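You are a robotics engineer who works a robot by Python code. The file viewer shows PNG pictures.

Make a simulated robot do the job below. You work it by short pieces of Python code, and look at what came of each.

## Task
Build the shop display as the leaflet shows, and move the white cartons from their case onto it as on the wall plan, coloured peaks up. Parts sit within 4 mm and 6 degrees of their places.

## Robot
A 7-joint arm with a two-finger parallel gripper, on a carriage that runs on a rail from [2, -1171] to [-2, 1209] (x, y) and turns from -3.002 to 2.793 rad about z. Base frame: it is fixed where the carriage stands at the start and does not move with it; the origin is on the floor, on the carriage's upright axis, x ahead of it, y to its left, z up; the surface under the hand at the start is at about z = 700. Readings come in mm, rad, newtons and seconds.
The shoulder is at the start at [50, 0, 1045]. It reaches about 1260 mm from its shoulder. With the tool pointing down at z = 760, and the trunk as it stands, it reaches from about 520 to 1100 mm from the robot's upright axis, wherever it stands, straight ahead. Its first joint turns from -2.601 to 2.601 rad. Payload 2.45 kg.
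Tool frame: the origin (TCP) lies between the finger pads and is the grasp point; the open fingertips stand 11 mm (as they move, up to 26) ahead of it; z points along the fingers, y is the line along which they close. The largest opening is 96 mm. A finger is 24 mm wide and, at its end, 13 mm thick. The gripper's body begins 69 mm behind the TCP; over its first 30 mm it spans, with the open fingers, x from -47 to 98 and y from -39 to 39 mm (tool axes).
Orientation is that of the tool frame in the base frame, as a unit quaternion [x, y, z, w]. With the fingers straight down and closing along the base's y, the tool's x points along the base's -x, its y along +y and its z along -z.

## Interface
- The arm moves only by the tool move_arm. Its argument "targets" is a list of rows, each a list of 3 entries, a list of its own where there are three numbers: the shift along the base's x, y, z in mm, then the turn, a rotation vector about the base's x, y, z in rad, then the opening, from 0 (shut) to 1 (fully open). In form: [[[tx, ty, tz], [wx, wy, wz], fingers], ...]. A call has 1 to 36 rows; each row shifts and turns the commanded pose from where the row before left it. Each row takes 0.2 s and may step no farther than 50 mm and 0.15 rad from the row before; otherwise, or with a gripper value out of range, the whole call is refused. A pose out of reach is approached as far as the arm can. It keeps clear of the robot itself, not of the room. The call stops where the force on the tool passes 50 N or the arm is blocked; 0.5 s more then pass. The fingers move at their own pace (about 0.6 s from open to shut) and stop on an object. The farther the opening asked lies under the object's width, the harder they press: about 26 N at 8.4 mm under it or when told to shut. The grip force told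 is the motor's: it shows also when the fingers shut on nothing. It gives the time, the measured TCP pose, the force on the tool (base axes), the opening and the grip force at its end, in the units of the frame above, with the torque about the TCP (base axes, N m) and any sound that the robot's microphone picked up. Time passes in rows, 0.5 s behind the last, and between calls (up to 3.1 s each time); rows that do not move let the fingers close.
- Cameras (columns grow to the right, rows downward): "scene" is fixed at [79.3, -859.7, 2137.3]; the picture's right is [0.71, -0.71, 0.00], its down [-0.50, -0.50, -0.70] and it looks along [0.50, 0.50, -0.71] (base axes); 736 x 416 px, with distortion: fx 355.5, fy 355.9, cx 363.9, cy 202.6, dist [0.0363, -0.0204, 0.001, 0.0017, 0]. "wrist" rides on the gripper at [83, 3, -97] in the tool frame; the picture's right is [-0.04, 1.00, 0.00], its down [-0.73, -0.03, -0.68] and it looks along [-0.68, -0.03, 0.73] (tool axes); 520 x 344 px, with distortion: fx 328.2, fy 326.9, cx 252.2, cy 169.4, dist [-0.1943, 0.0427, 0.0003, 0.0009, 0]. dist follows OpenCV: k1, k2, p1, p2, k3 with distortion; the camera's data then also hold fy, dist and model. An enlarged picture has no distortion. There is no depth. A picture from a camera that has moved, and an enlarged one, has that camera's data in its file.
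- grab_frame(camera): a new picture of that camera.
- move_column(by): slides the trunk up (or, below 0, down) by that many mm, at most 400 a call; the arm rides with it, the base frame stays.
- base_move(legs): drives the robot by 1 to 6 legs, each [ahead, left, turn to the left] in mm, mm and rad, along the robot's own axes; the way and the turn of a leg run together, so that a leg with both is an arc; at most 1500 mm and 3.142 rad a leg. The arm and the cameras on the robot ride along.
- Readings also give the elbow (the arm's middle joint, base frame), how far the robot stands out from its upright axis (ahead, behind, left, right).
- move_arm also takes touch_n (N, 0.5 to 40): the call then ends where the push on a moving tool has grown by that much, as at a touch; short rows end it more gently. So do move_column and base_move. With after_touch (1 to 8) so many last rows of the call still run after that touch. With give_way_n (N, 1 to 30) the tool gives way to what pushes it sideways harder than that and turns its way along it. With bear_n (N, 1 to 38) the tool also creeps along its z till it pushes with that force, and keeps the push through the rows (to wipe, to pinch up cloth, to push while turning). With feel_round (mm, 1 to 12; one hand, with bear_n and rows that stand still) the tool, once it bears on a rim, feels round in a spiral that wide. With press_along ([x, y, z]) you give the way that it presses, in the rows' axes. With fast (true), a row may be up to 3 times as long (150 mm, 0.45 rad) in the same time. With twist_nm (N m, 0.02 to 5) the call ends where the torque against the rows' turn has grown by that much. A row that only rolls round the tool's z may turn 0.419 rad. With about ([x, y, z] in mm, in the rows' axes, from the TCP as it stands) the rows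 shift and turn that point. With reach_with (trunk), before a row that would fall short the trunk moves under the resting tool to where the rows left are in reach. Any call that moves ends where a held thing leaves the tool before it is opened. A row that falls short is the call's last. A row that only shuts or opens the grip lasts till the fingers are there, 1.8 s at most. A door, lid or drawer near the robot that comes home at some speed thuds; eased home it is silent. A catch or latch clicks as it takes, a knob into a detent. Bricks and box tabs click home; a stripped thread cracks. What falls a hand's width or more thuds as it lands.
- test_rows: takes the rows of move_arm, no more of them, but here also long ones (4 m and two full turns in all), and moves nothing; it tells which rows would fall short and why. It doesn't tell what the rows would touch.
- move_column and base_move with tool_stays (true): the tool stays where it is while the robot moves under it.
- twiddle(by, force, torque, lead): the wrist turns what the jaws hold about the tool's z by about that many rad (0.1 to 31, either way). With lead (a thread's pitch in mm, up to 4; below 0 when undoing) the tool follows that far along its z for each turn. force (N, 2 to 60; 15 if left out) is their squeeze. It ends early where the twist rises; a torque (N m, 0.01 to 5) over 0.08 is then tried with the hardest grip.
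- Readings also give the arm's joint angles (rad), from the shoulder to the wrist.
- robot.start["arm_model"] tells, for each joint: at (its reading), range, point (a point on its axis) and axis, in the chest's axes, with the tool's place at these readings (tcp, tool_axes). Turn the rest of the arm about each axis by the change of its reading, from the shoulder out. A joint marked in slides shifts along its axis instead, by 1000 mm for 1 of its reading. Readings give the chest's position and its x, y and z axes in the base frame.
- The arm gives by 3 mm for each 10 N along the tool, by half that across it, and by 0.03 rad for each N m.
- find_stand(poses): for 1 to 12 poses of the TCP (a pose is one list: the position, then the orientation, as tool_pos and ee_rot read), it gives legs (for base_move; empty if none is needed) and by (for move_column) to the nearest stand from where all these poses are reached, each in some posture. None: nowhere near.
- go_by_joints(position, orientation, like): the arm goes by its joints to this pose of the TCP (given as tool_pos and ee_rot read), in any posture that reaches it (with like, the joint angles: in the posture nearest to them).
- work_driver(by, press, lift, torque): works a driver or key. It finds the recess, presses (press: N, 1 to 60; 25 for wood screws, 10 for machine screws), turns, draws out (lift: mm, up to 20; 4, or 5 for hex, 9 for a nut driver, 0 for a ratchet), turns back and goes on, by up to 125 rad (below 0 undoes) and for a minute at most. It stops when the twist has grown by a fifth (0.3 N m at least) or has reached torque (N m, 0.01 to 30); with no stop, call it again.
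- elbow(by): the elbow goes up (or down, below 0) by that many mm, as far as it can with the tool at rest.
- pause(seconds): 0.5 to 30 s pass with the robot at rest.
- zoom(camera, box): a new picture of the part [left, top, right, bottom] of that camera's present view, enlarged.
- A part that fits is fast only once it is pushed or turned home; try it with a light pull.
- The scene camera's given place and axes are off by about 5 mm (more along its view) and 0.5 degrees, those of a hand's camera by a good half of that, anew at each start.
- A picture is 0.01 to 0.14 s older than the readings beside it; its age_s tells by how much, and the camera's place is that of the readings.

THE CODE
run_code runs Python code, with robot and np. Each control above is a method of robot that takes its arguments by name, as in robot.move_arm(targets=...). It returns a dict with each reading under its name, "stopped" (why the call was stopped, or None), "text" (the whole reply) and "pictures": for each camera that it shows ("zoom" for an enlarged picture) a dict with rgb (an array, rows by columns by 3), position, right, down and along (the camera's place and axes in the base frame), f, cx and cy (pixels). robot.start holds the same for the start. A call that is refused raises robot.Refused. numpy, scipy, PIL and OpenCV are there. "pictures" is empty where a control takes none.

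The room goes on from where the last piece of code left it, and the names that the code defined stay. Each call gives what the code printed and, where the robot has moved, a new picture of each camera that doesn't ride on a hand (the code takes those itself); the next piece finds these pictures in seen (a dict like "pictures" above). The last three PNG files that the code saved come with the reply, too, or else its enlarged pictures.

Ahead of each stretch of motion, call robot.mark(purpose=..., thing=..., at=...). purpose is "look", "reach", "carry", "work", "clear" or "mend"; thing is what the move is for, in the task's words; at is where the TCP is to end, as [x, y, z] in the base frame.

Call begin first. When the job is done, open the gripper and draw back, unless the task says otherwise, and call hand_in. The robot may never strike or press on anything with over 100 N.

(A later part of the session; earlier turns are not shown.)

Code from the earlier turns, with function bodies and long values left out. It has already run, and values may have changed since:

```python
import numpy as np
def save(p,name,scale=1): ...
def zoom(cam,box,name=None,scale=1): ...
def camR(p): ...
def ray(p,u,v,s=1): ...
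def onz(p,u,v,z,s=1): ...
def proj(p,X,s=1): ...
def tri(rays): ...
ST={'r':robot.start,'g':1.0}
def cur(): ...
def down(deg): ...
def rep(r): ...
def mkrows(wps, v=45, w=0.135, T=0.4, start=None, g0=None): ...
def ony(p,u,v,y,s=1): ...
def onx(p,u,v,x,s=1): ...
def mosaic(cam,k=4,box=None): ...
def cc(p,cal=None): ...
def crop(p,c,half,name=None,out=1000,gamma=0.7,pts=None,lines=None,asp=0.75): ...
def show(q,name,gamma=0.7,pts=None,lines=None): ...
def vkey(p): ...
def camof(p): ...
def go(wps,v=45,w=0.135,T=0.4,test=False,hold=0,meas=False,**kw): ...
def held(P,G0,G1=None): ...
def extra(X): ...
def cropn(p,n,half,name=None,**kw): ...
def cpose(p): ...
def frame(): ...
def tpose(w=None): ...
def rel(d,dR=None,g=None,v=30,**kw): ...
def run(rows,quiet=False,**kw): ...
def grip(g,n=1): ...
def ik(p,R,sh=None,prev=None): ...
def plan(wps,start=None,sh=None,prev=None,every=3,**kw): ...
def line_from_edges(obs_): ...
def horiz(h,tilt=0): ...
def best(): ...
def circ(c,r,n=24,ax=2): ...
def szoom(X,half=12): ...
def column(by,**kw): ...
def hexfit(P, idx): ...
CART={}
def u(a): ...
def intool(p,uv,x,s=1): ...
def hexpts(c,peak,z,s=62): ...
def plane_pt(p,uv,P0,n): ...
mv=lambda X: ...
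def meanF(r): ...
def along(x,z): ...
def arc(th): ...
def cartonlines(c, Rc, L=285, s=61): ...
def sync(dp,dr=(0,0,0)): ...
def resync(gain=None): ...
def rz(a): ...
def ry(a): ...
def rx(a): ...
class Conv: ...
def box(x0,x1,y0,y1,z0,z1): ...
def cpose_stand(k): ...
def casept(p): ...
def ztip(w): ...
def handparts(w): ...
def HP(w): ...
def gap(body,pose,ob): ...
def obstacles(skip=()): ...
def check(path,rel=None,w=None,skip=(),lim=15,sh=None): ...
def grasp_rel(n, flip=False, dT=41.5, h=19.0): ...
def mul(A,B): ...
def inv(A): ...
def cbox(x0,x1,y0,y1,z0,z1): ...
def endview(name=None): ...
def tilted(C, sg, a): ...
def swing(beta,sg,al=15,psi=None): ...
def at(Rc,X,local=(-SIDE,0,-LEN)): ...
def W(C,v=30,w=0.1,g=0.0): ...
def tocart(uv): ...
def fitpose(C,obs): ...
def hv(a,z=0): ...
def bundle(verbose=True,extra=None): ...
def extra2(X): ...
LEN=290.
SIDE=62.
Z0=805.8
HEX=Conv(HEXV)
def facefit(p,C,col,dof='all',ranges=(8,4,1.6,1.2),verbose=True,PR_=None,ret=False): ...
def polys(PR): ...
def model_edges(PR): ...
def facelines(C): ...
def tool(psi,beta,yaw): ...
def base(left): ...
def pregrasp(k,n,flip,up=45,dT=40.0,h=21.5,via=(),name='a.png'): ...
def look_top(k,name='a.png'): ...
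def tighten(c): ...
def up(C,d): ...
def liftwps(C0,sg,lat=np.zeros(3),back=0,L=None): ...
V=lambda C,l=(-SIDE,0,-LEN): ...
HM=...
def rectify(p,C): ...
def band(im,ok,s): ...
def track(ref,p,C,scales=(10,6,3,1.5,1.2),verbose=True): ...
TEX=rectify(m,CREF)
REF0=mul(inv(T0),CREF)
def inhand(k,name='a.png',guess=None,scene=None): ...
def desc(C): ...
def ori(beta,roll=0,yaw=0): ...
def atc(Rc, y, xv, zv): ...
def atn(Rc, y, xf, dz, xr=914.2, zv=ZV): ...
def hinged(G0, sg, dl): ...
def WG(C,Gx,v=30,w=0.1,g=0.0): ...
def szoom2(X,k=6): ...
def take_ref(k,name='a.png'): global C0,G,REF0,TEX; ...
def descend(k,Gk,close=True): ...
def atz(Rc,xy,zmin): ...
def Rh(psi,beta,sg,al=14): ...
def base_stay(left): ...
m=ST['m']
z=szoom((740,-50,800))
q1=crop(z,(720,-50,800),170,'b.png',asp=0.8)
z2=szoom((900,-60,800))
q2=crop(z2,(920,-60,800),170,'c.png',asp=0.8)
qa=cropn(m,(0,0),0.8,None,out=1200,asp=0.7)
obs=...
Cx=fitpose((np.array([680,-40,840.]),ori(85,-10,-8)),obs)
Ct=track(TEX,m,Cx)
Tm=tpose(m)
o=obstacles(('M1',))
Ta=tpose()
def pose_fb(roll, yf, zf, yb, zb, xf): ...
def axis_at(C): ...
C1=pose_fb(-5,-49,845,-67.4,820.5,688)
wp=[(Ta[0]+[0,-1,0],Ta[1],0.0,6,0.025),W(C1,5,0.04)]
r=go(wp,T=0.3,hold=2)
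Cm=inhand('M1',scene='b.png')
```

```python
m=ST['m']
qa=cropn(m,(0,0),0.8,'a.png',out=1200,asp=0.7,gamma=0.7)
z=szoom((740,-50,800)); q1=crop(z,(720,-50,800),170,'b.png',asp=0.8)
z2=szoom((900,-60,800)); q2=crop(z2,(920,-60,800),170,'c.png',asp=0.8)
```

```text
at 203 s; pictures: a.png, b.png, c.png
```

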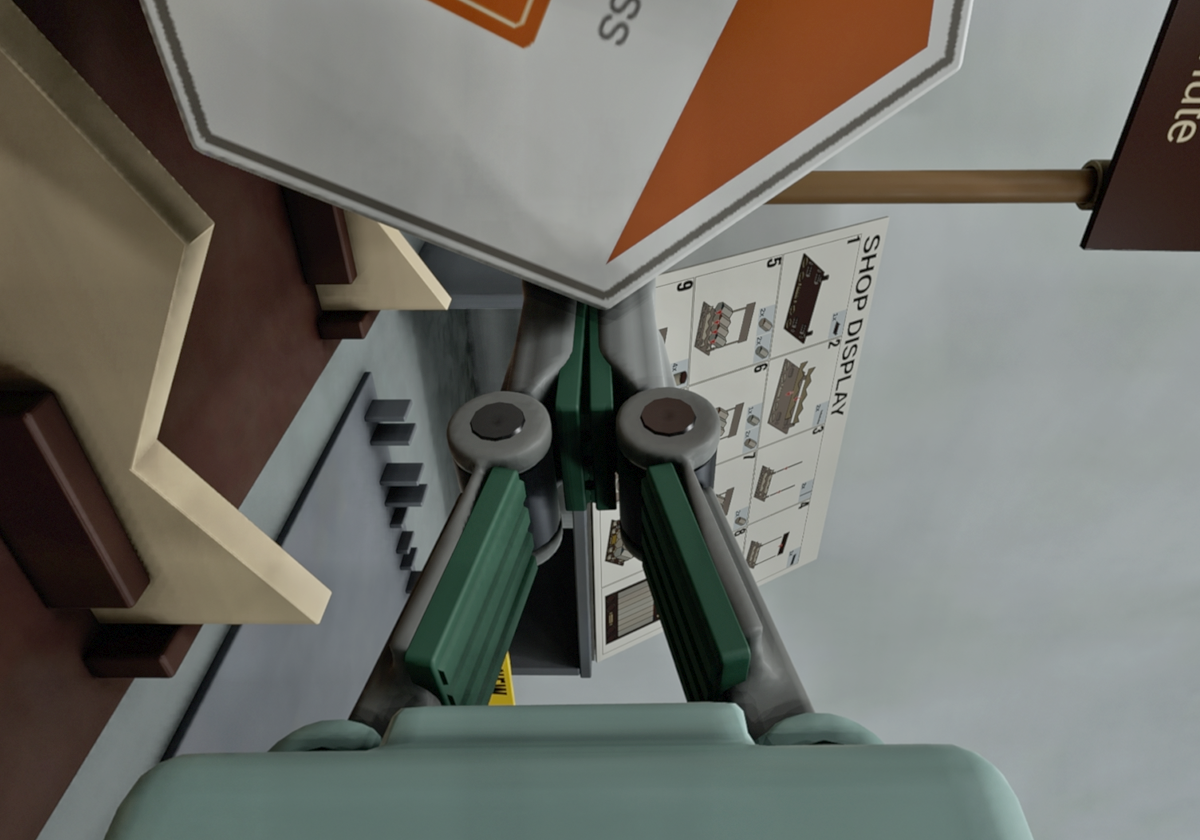

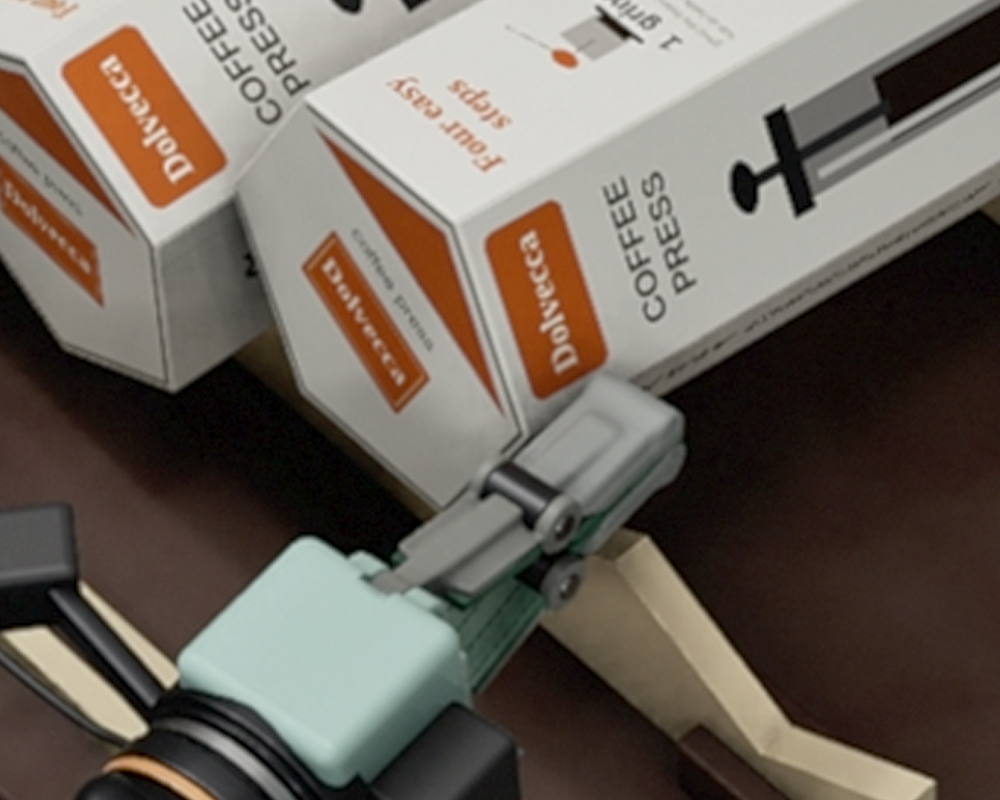

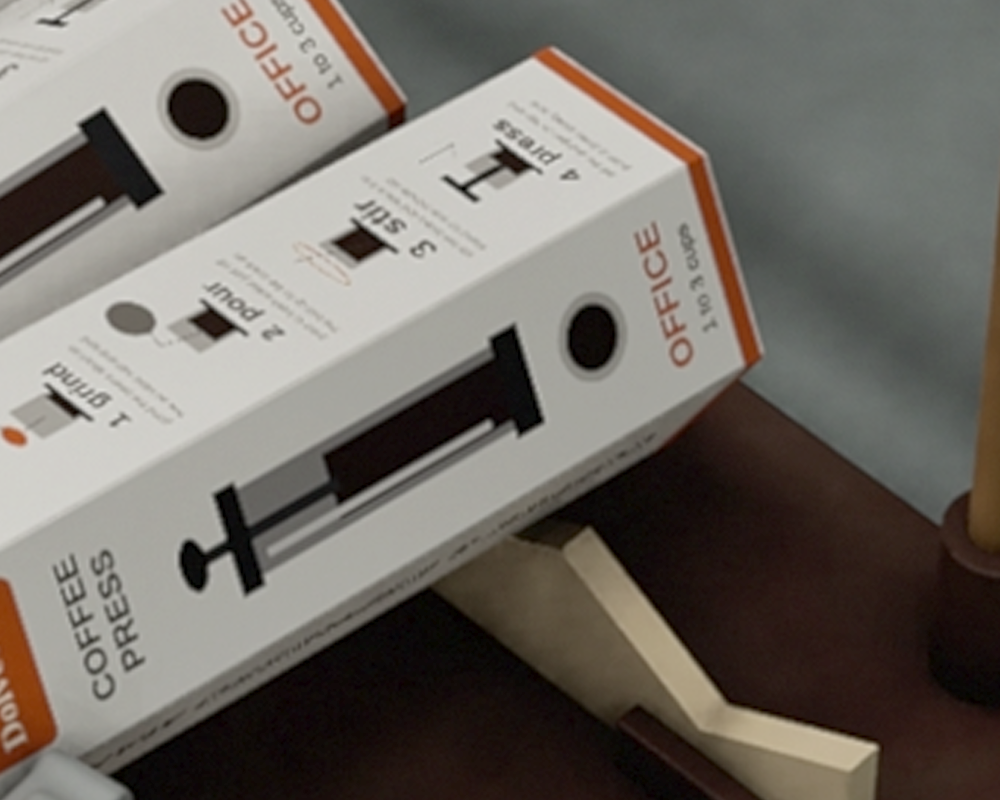

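```python
obs=[(q1,hv(0),(453,220)),(q1,hv(60),(304,96)),(q1,hv(120),(236,187)),(q1,hv(180),(300,392)),(q1,hv(-60),(526,438)),
(q2,hv(60,-LEN),(552,45)),(q2,hv(0,-LEN),(707,150)),(q2,hv(-60,-LEN),(765,358)),(q2,hv(-120,-LEN),(658,450)),
(qa,hv(-60),(607,309)),(qa,hv(-120),(193,149)),(qa,hv(0),(963,66))]
Cx=fitpose((np.array([680,-40,840.]),ori(85,-22,-4)),obs); desc(Cx)
Ct=track(TEX,m,Cx,scales=(4,2,1.5)); desc(Ct)
Tm=tpose(m); print('tool',Tm[0],'tool in carton',mul(inv(Ct),Tm)[0])
obs4=[(q1,hv(-60),(157,246)),(q1,hv(-120),(172,393)),(q1,hv(180),(63,349)),(q1,hv(0),(28,62)),(q2,hv(-60,-LEN),(407,105))]
for p_,X,uv in obs4: print(uv,proj(cc(p_),V(CART['M4']['pose'],X))[0])
o=obstacles(('M1',))
for n_,ob in o.items():
    d=gap(HEX,Cx,ob)
    if d<15: print('carton',n_,d)
for xx in (690,724.1,914.2):
    ax=Cx[1].apply([0,0,-1]); 
    print(xx,[np.round((lambda v:v+ax*(xx-v[0])/ax[0])(V(Cx,hv(a)))[1:],1) for a in range(0,360,60)])
print(axis_at(Cx))
crop(szoom((780,60,800)),(780,60,800),340,'b.png',lines=cartonlines(*Cx,L=LEN,s=SIDE)+cartonlines(*CART['M4']['pose'],L=LEN,s=SIDE)+cartonlines(*CART['S']['pose'],L=LEN,s=SIDE),asp=0.6,out=1400)
```

```text
fit max 2.255532731328229
  face [692.45 -35.65 849.92] yaw -2.1 beta 81.5 roll -26.4 far vertex [971.94 -18.4  752.28] near vertex [685.29  -7.84 794.97]
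track ncc 0.963 n 7299
  face [692.11 -36.35 850.35] yaw -0.2 beta 81.4 roll -27.2 far vertex [970.7   -9.18 752.4 ] near vertex [683.97  -7.95 795.84]
tool [ 695.13 -113.87  850.48] tool in carton [ 36.03 -68.63  -3.29]
(157, 246) [199.95 280.47]
(172, 393) [218.67 424.12]
(63, 349) [102.97 382.69]
(28, 62) [59.48 94.01]
(407, 105) [423.91 100.78]
carton br1 0.43466635512692875
carton br2 2.1139362777885253
carton M4 -9.473118930463897
690 [array([-63.1, 906.3]), array([ -1.2, 902.7]), array([ 26.4, 846.6]), array([ -8. , 794.3]), array([-69.9, 797.9]), array([-97.5, 853.9])]
724.1 [array([-64.4, 901.2]), array([ -2.5, 897.6]), array([ 25.1, 841.6]), array([ -9.3, 789.2]), array([-71.2, 792.8]), array([-98.7, 848.8])]
914.2 [array([-71.4, 872.9]), array([ -9.5, 869.3]), array([ 18.1, 813.3]), array([-16.3, 760.9]), array([-78.2, 764.5]), array([-105.7,  820.5])]
[array([-36.8, 845.2]), array([-43.8, 816.9])]
at 203 s; pictures: b.png
```

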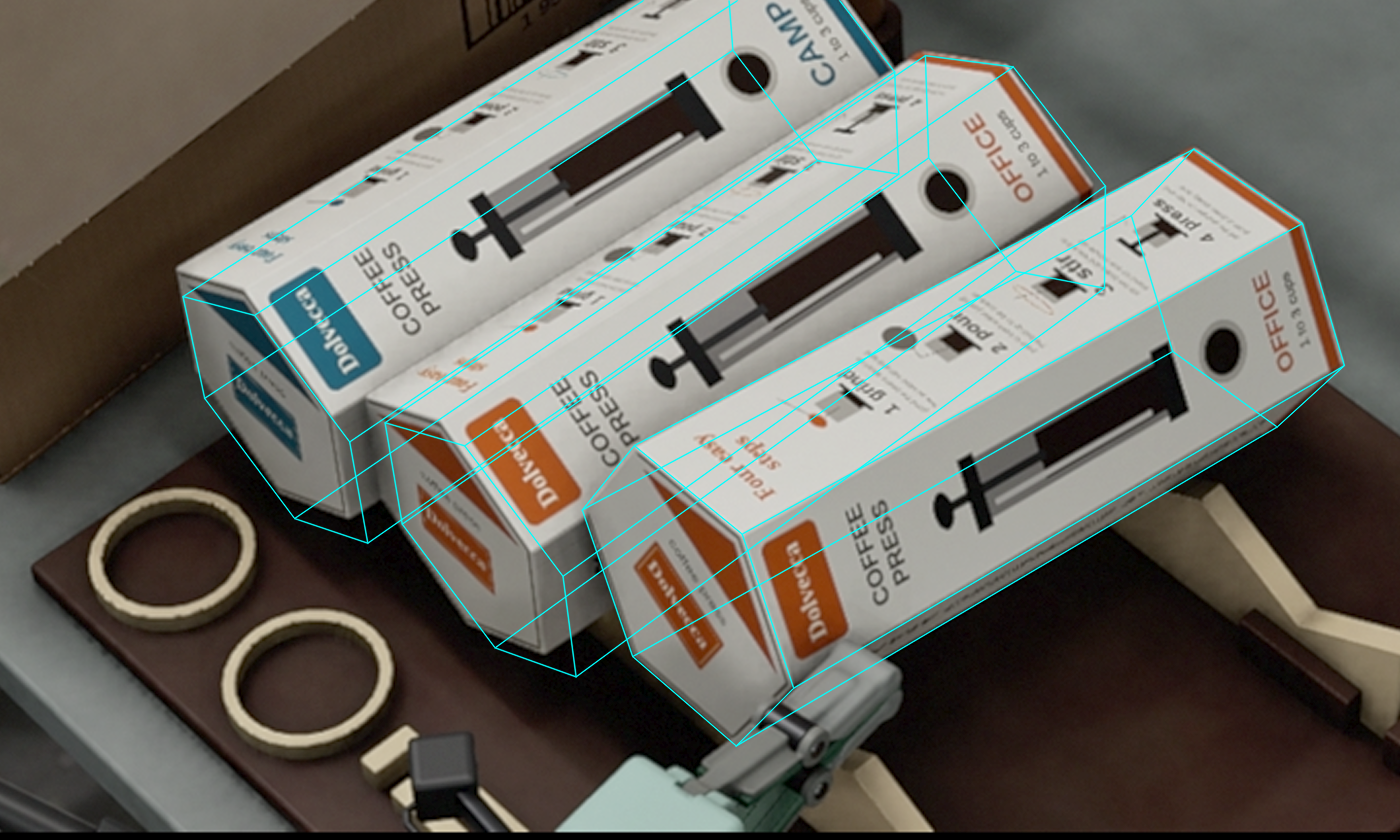

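```python
ST['rel']=mul(inv(Tm),Ct)
print(ST['cmd'][0],ST['g'])
rows=[[[0,dy,0],[0,0,0],g/96] for dy,g in zip((1.0,1.3,1.3,1.3,1.3,1.3),(6,12,18,24,29,34))]+[[[0,0,0],[0,0,0],34/96]]*2
r=run(rows); print(meanF(r))
def look3(k,Cg,name='a.png'):
    m=mosaic('wrist',3,(20,0,500,344)); ST['m']=m
    C=track(TEX,m,Cg); desc(C); print('axis',axis_at(C))
    cropn(m,(0,0),0.8,name,out=900,asp=0.7,gamma=0.8,lines=facelines(C)[:3])
    crop(szoom((780,20,800)),(780,20,800),340,'b.png',lines=cartonlines(*C,L=LEN,s=SIDE)+cartonlines(*CART['M4']['pose'],L=LEN,s=SIDE)[:2],asp=0.6,out=1200)
    return C
Ct=look3('M1',Ct)
```

```text
[ 695.13 -113.87  850.48] 0.0
t 205.6 read [695.2, -108.3, 855.0] true [ 693.99 -108.86  852.41] err [-1.14 -2.49  1.92] [-4.59  2.16 -3.6 ]
   F [1.2, -6.4, 2.3] T [-0.19, -0.05, -0.15] w 34.0 gf 0.1 q [1.114, 1.22, 0.279, 0.279, 1.677, -1.25, -0.394] stop: None []
['mean force: [0.81, -6.59, 1.24]']
track ncc 0.019 n 11724
  face [699.19 -35.69 857.91] yaw -17.4 beta 79.8 roll -32.4 far vertex [972.59 -86.52 754.91] near vertex [700.24  -1.23 806.38]
axis [array([-43.5, 853.2]), array([-103. ,  817.3])]
at 206 s; pictures: scene, a.png, b.png
```

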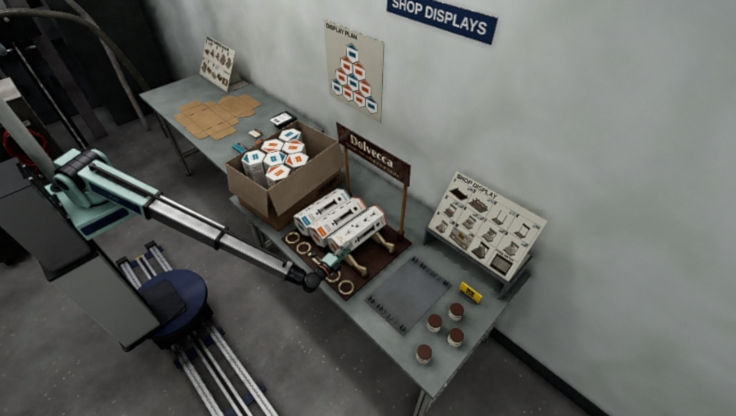

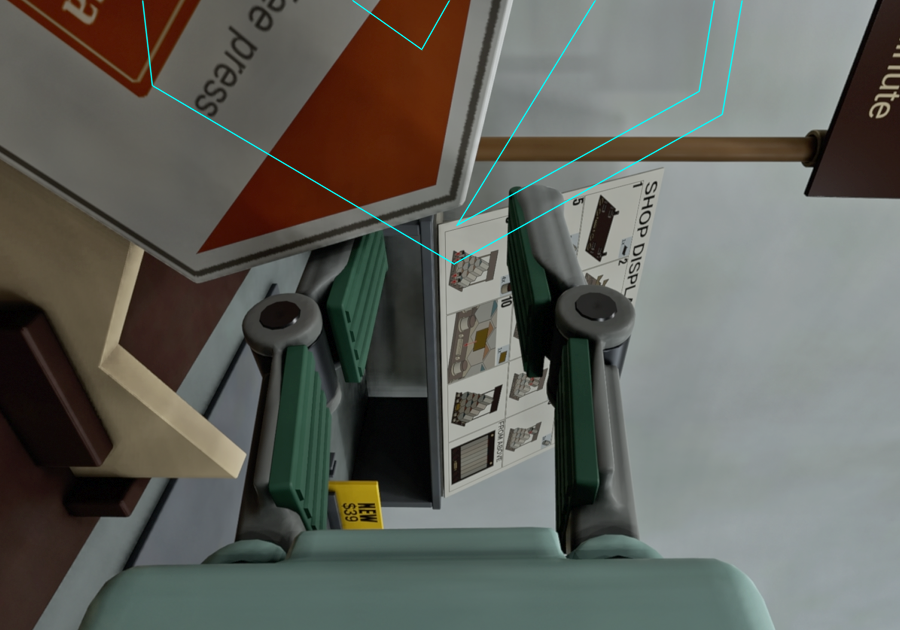

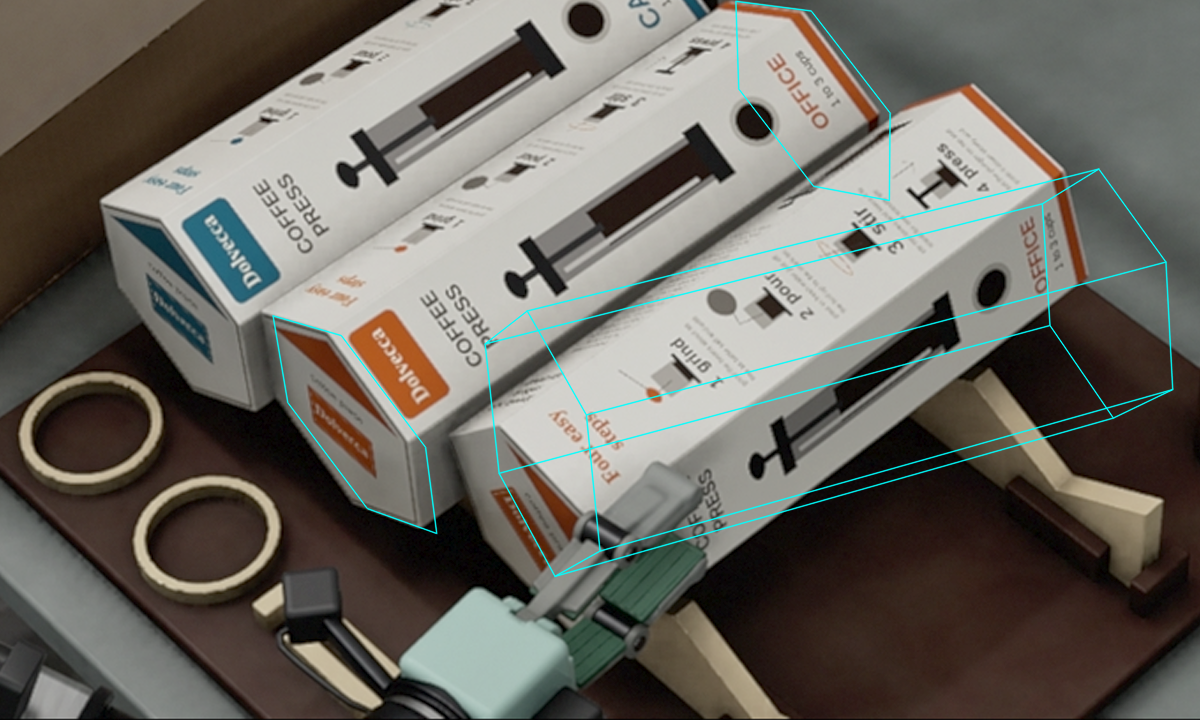

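```python
m=ST['m']; qa=cropn(m,(0,0),0.8,None,out=900,asp=0.7)
qb=crop(szoom((780,20,800)),(780,20,800),340,None,asp=0.6,out=1200)
obs=[(qb,hv(120),(452,434)),(qb,hv(60),(493,425)),(qb,hv(60,-LEN),(972,84)),(qb,hv(0,-LEN),(1066,172)),(qb,hv(-60,-LEN),(1088,279)),
(qa,hv(-60),(199,283)),(qa,hv(0),(461,208))]
Cx=fitpose((np.array([690,-42,812.]),ori(90,-45,0)),obs); desc(Cx)
Ct=look3('M1',Cx)
for xx in (724.1,914.2):
    ax=Ct[1].apply([0,0,-1]); 
    print(xx,[np.round((lambda v:v+ax*(xx-v[0])/ax[0])(V(Ct,hv(a)))[1:],1) for a in range(0,360,60)])
print(tpose(m))
```

```text
fit max 2.7947845345898705
  face [687.62 -43.38 811.48] yaw -0.4 beta 90.7 roll -42.7 far vertex [978.44  -3.31 769.53] near vertex [688.47  -1.3  765.95]
track ncc 0.982 n 9766
  face [686.96 -43.63 810.76] yaw 0.3 beta 90.6 roll -42.8 far vertex [977.21  -0.07 768.26] near vertex [687.23  -1.55 765.23]
axis [array([-43.4, 811.1]), array([-42.5, 813.1])]
724.1 [array([-85.5, 856.7]), array([-25.1, 870.4]), array([ 17. , 824.8]), array([ -1.4, 765.6]), array([-61.8, 751.9]), array([-103.9,  797.5])]
914.2 [array([-84.6, 858.7]), array([-24.1, 872.3]), array([ 18. , 826.8]), array([ -0.4, 767.6]), array([-60.9, 753.9]), array([-103. ,  799.4])]
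(array([ 693.99, -108.86,  852.41]), Rotation.from_matrix(array([[-0.13,  0.01,  0.99],
                            [ 0.99,  0.03,  0.13],
                            [-0.03,  1.  , -0.01]])))
at 206 s; pictures: a.png, b.png
```

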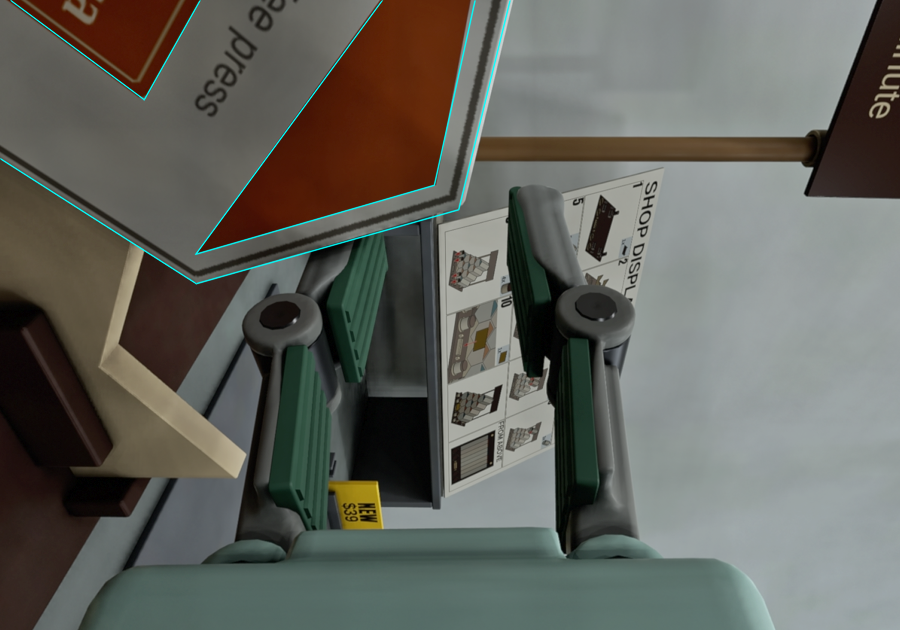

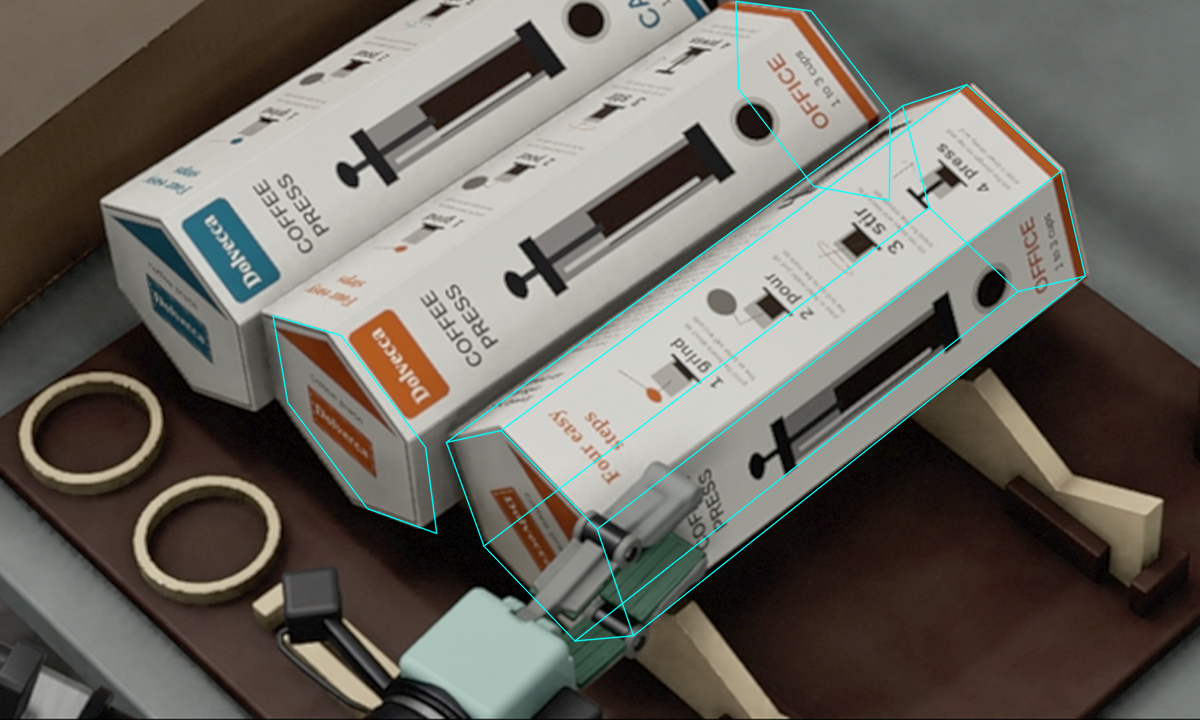

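```python
CART['M1']['pose']=Ct
resync(0.3)
Ga=grasp_rel(-30,True,41,12); T=mul(Ct,Ga); nn=Ct[1].apply(u(-30)); print(T[0],nn)
p,R=ST['cmd']
wp=[(p+[-1,-11,0],None,34/96,6),(T[0]+nn*32+[-3,0,0],T[1],1.0,12,0.09),(T[0]+nn*10,None,1.0,10)]
Q=plan(wp,every=0,T=0.3); res=check(ST['path'][2:],lim=8)
r=go(wp,T=0.3)
Ct=look3('M1',Ct); print('tool in carton',mul(inv(Ct),tpose())[0],(mul(inv(Ct),tpose())[1]*Ga[1].inv()).as_rotvec(degrees=True),Ga[0])
```

```text
resync [-0.53 -2.21  3.22] [-5.69  2.3  -3.17]
[699.03 -82.73 823.04] [ 0.   -0.96  0.3 ]
rows 9 min [  1.08   1.18 994.63   1.68  -1.26  -0.75] max [   1.11    1.22 1023.64    1.78   -1.13   -0.39] step [0.01 0.01 5.68 0.03 0.04 0.1 ]
close: [(3.6, 0, ('fingm', 'M1')), (5.9, 7, ('fingp', 'M1')), (6.1, 0, ('linkm', 'M1')), (6.7, 7, ('fingm', 'fr1'))]
t 208.5 read [701.1, -90.3, 827.8] true [698.96 -90.16 826.66] err [-0.09  2.12  0.66] [ 5.54  7.36 10.15]
   F [0.7, -0.1, 0.0] T [-0.01, 0.03, 0.0] w 95.9 gf 0.0 q [1.089, 1.18, 0.267, 0.269, 1.77, -1.133, -0.731] stop: None []
track ncc 0.953 n 14232
  face [686.23 -43.7  811.83] yaw -0.5 beta 91.1 roll -43.2 far vertex [977.35  -3.63 771.97] near vertex [687.41  -1.26 766.64]
axis [array([-44. , 812.5]), array([-45.6, 816. ])]
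tool in carton [ 42.37 -23.8  -13.38] [0.38 1.55 0.12] [ 35.51 -20.5  -12.  ]
at 209 s; pictures: scene, a.png, b.png
```

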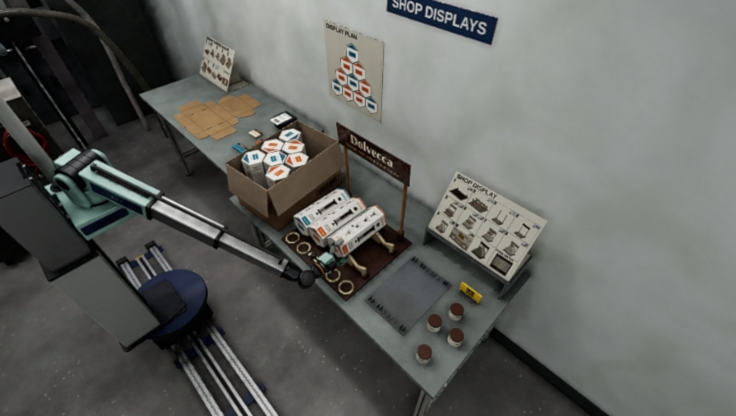

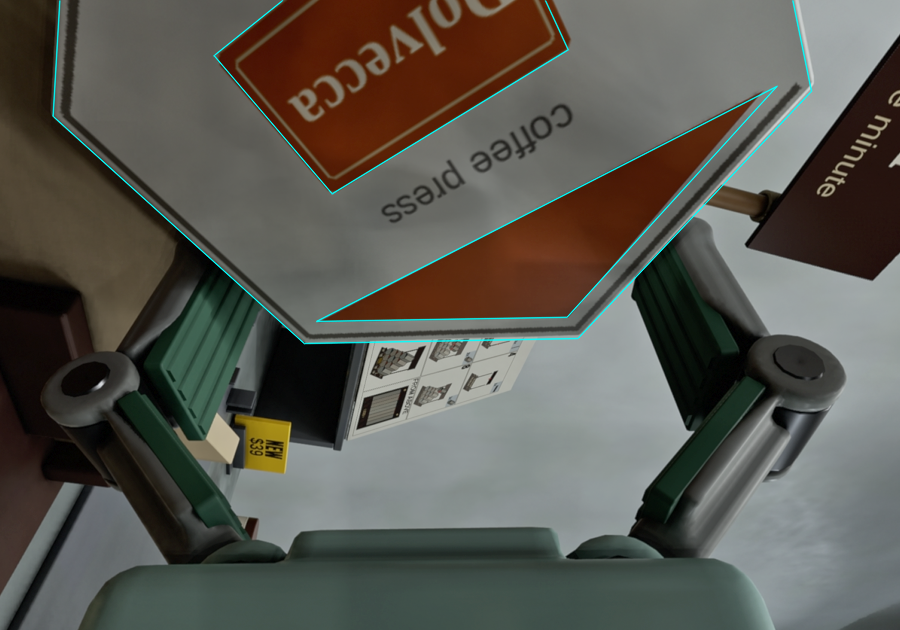

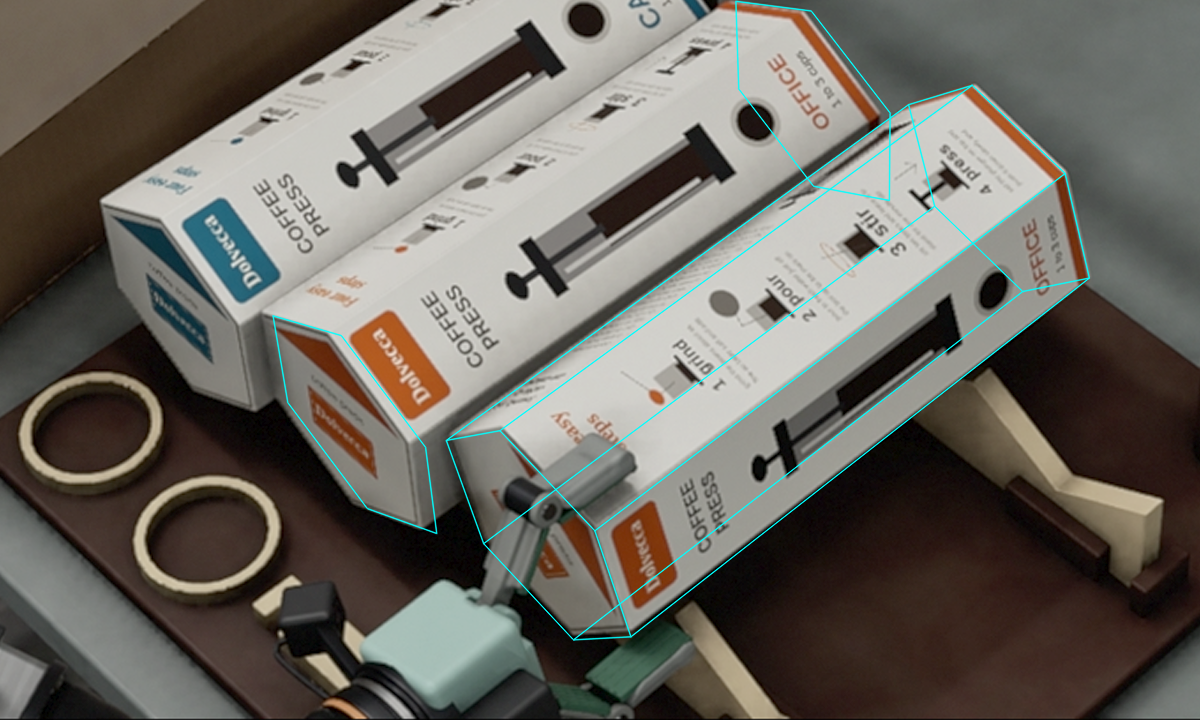

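```python
nn=Ct[1].apply(u(-30))
r=rel(-nn*9.0+[-0.5,0,0],v=5,T=0.2,touch_n=5)
r=grip(0.0)
Ct=look3('M1',Ct,None) if False else track(TEX,mosaic('wrist',3,(20,0,500,344)),Ct); desc(Ct)
print('tool in carton',mul(inv(Ct),tpose())[0])
```

```text
t 209.5 read [700.9, -83.0, 825.7] true [700.13 -81.78 825.34] err [1.46 1.88 1.93] [4.48 5.54 8.9 ]
   F [0.4, -0.4, 0.7] T [0.0, -0.01, -0.01] w 95.9 gf 0.0 q [1.084, 1.175, 0.264, 0.265, 1.775, -1.129, -0.737] stop: None []
t 210.5 read [700.7, -82.2, 824.2] true [699.7  -82.89 824.7 ] err [1.03 0.77 1.3 ] [ 6.57  8.23 10.14]
   F [-2.7, -2.3, 0.1] T [-0.04, -0.01, 0.0] w 90.3 gf 25.7 q [1.086, 1.173, 0.264, 0.265, 1.773, -1.131, -0.738] stop: None []
track ncc 0.912 n 15818
  face [689.03 -45.88 812.82] yaw -0.7 beta 91.4 roll -43.2 far vertex [980.55  -7.06 774.73] near vertex [690.66  -3.44 767.65]
tool in carton [ 33.71 -18.93 -11.42]
at 211 s; pictures: scene, 1178_zoom.png, 1179_zoom.png, 1180_zoom.png
```

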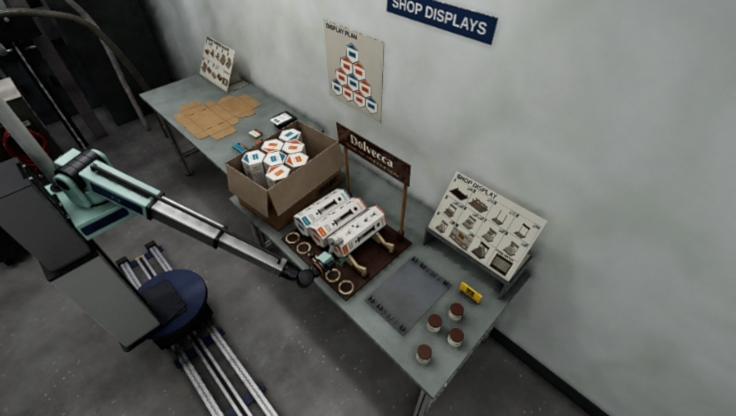

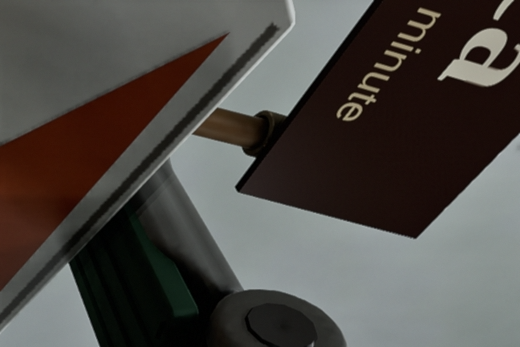

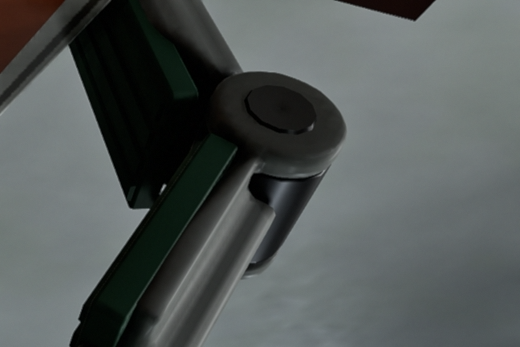

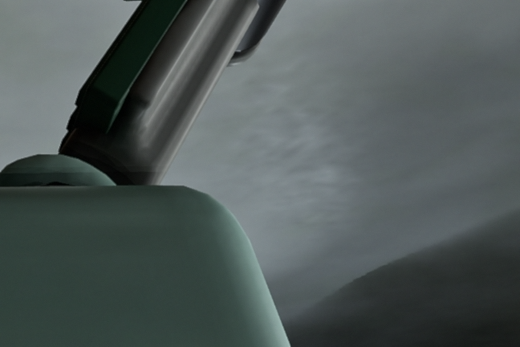

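```python
m=mosaic('wrist',3,(20,0,500,344)); Tm=tpose(m)
Cn=(Ct[0],ori(90.3,-43.2,0)); 
Cf=facefit(m,Cn,'o','all'); desc(Cf)
Cn=(Cf[0],ori(90.3,desc(Cf)[2],0)); TEX_old=TEX; TEX=rectify(m,Cf); REF0=mul(inv(Tm),Cf); ST['rel']=REF0
Cb=np.array([688.5,-44.5,812.5]); G=mul(inv((Cb,ori(90,-43.2))),ST['cmd'])
def rollp(rho,x,y): return (np.array([x,y,812.5+71.6*(np.cos(np.radians(30-abs(rho)))-np.cos(np.radians(13.2)))]),ori(90,rho))
wp=[W(rollp(rho,x,y),8,0.055) for rho,x,y in ((-36,687,-44.3),(-30,686,-44.3),(-22,684.5,-44),(-14,683,-43.3))]
Q=plan(wp,every=0,T=0.3)
r=go(wp,T=0.3,hold=2); print(meanF(r))
Cm=inhand('M1',scene='b.png'); print(inv(ST['rel'])[0],axis_at(Cm))
```

```text
facefit n 96 hex 32 med err 0.10
  face [688.77 -45.73 812.93] yaw -0.4 beta 90.2 roll -43.0 far vertex [979.28  -5.64 768.86] near vertex [689.29  -3.42 767.62]
  face [688.77 -45.73 812.93] yaw -0.4 beta 90.2 roll -43.0 far vertex [979.28  -5.64 768.86] near vertex [689.29  -3.42 767.62]
rows 11 min [  1.08   1.17 971.84   1.78  -1.13  -1.25] max [  1.08   1.18 989.61   1.79  -1.13  -0.75] step [0.   0.   1.92 0.   0.   0.05]
t 213.2 read [694.8, -73.0, 842.2] true [694.82 -72.15 840.97] err [1.65 0.02 0.73] [ 3.06 17.34  1.82]
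   F [1.3, -4.1, -0.8] T [-0.07, 0.12, -0.21] w 90.0 gf 25.2 q [1.084, 1.189, 0.255, 0.257, 1.756, -1.117, -1.232] stop: None []
['mean force: [0.19, -4.97, -0.79]']
track ncc 0.987 n 17250
in hand: shift [-0.24  0.08 -0.16] rot [ 0.13  0.12 -0.17] w 90.0
  face [683.64 -45.71 812.37] yaw -0.4 beta 90.4 roll -13.7 far vertex [974.12 -32.87 754.05] near vertex [684.13 -31.03 752.13]
[ 34.2  -19.1  -10.99] [array([-46. , 812.6]), array([-47.2, 813.9])]
at 213 s; pictures: scene, a.png, b.png
```

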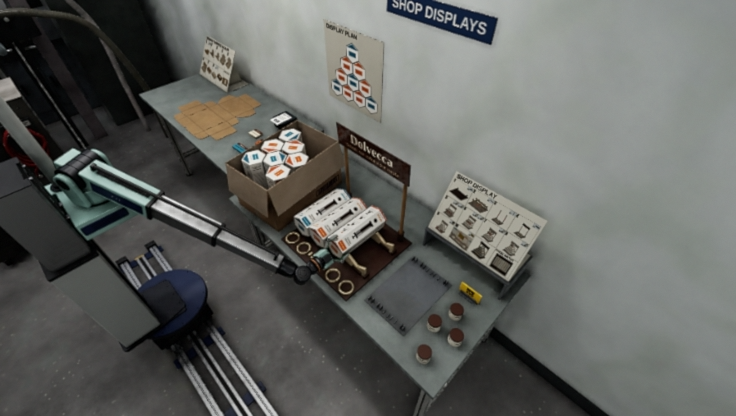

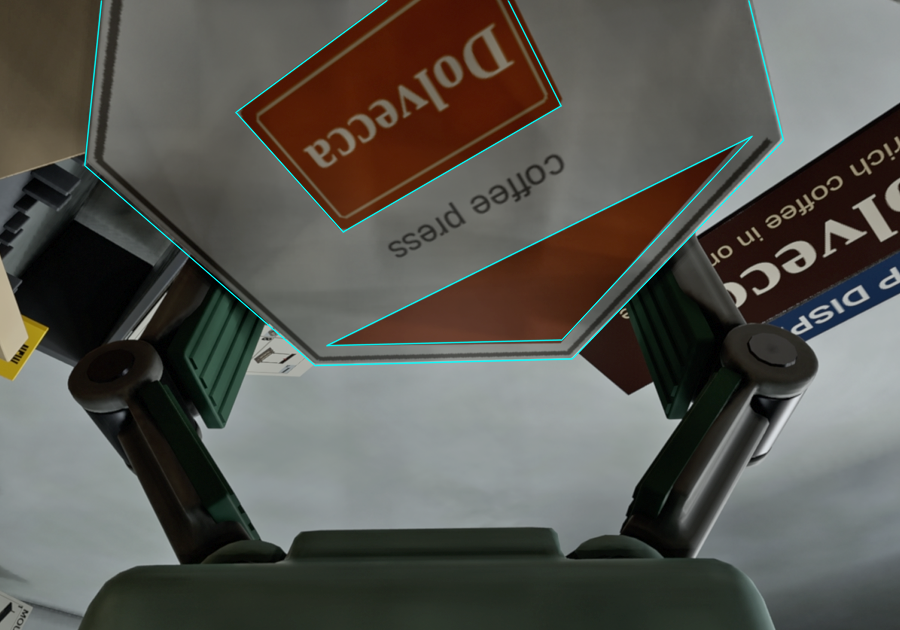

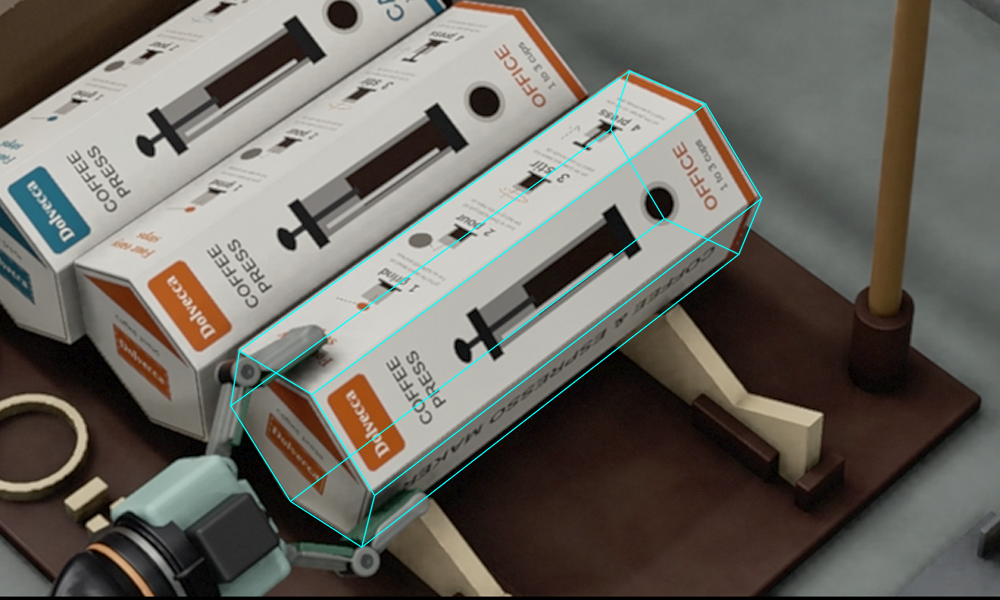

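```python
wp=[W(rollp(rho,x,y),6,0.05) for rho,x,y in ((-7,678.5,-43.0),(-0.3,674.8,-42.6))]
print(rollp(-0.3,675,-42.6)[0])
Q=plan(wp,every=0,T=0.3)
r=go(wp,T=0.3,hold=2); print(meanF(r))
Cm=inhand('M1',scene='b.png'); print(inv(ST['rel'])[0],axis_at(Cm))
```

```text
[675.   -42.6  804.99]
rows 7 min [  1.08   1.18 961.75   1.77  -1.13  -1.49] max [  1.08   1.18 971.84   1.78  -1.13  -1.25] step [0.   0.   1.95 0.   0.   0.05]
t 215.1 read [686.5, -61.4, 841.3] true [687.29 -61.46 840.01] err [2.32 2.41 0.37] [ 2.09 12.22  0.63]
   F [0.0, -0.3, -1.7] T [0.04, 0.03, -0.1] w 89.7 gf 23.2 q [1.087, 1.182, 0.25, 0.25, 1.758, -1.122, -1.477] stop: None []
['mean force: [0.55, -0.81, -0.84]']
track ncc 0.982 n 17374
in hand: shift [-0.49  0.38 -0.23] rot [0.1  0.57 0.25] w 89.7
  face [675.75 -42.81 805.76] yaw -0.1 beta 90.2 roll 0.4 far vertex [965.94 -43.94 744.64] near vertex [675.94 -43.23 743.76]
[ 34.39 -19.65 -10.65] [array([-42.9, 805.9]), array([-43.4, 806.5])]
at 215 s; pictures: scene, a.png, b.png
```

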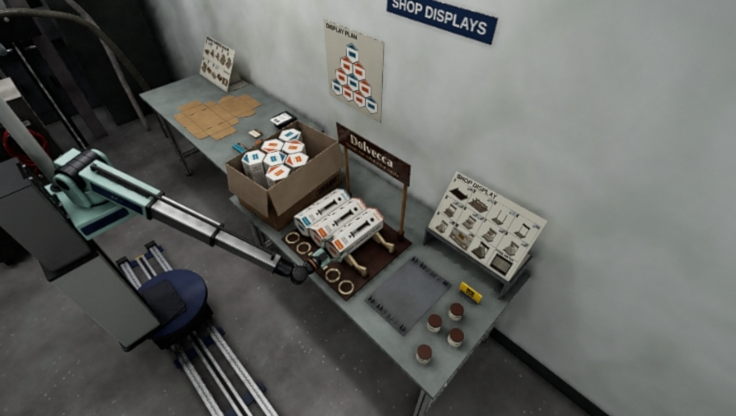

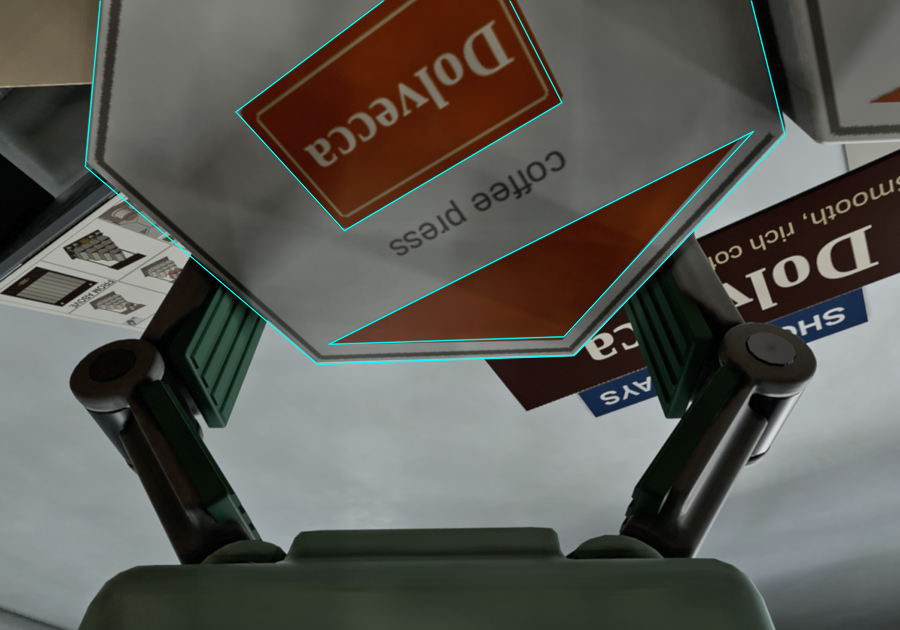

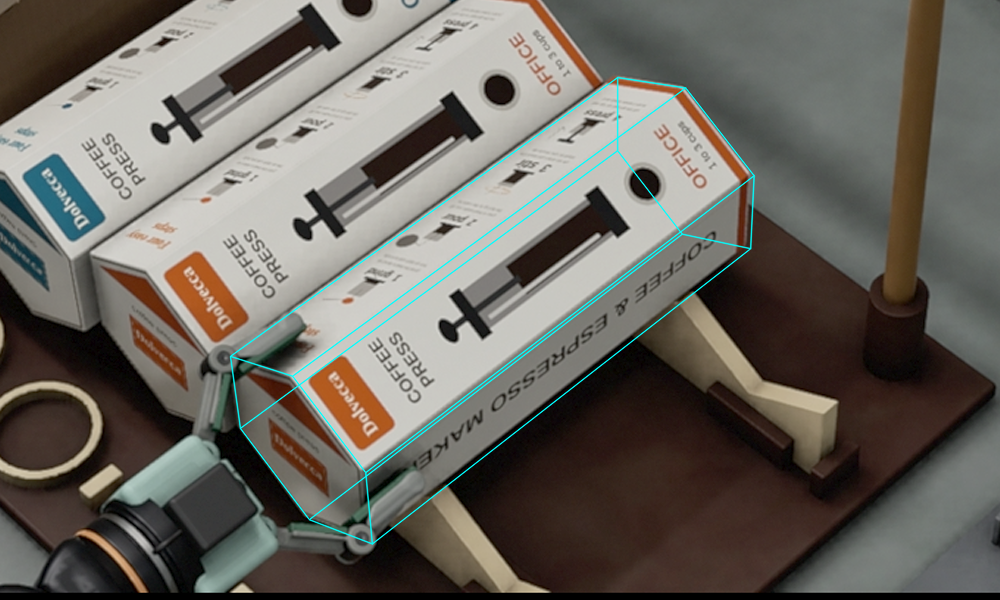

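```python
CART['M1']['pose']=(np.array([675,-42.65,Z0]),ori(90))
p,R=ST['cmd']; nn=np.array([0,-0.5,0.866])
robot.mark(purpose='clear',thing='orange carton in the third valley',at=[630.,-68.,850.])
r=go([(p+nn*7,None,1.0,3.5),(p+nn*11+[-55,0,0],None,1.0,18)],T=0.3)
z=szoom((760,70,820))
def xfit(z,k,y,zc=Z0,x0=None):
    best_=None
    for x in (np.arange(640,700,4.) if x0 is None else [x0]):
        C=(np.array([x,y,zc]),ori(90)); im,ok=rectify(z,C)
        A=band(TEXC[CART[k]['col']][0],TEXC[CART[k]['col']][1]&HM,5); B=band(im,ok&HM,5); s=TEXC[CART[k]['col']][1]&HM&ok
        c=np.corrcoef(A[s],B[s])[0,1]
        if best_ is None or c>best_[0]: best_=(c,x)
    return best_
L=[]
for k,x in (('S',655),('M4',667),('M1',675)):
    CART[k]['pose']=(np.r_[x,CART[k]['pose'][0][1:]],ori(90)); L+=facelines(CART[k]['pose'])
q=crop(z,(680,70,810),190,'b.png',lines=L,asp=0.8,out=1300)
```

```text
t 217.1 read [631.7, -68.3, 850.1] true [631.38 -67.18 850.1 ] err [1.41 2.19 0.95] [ 3.04 13.83  2.22]
   F [0.0, 0.1, 0.1] T [0.0, 0.0, -0.02] w 96.0 gf 0.1 q [1.145, 1.183, 0.239, 0.239, 1.73, -1.176, -1.464] stop: None []
at 217 s; pictures: scene, b.png
```

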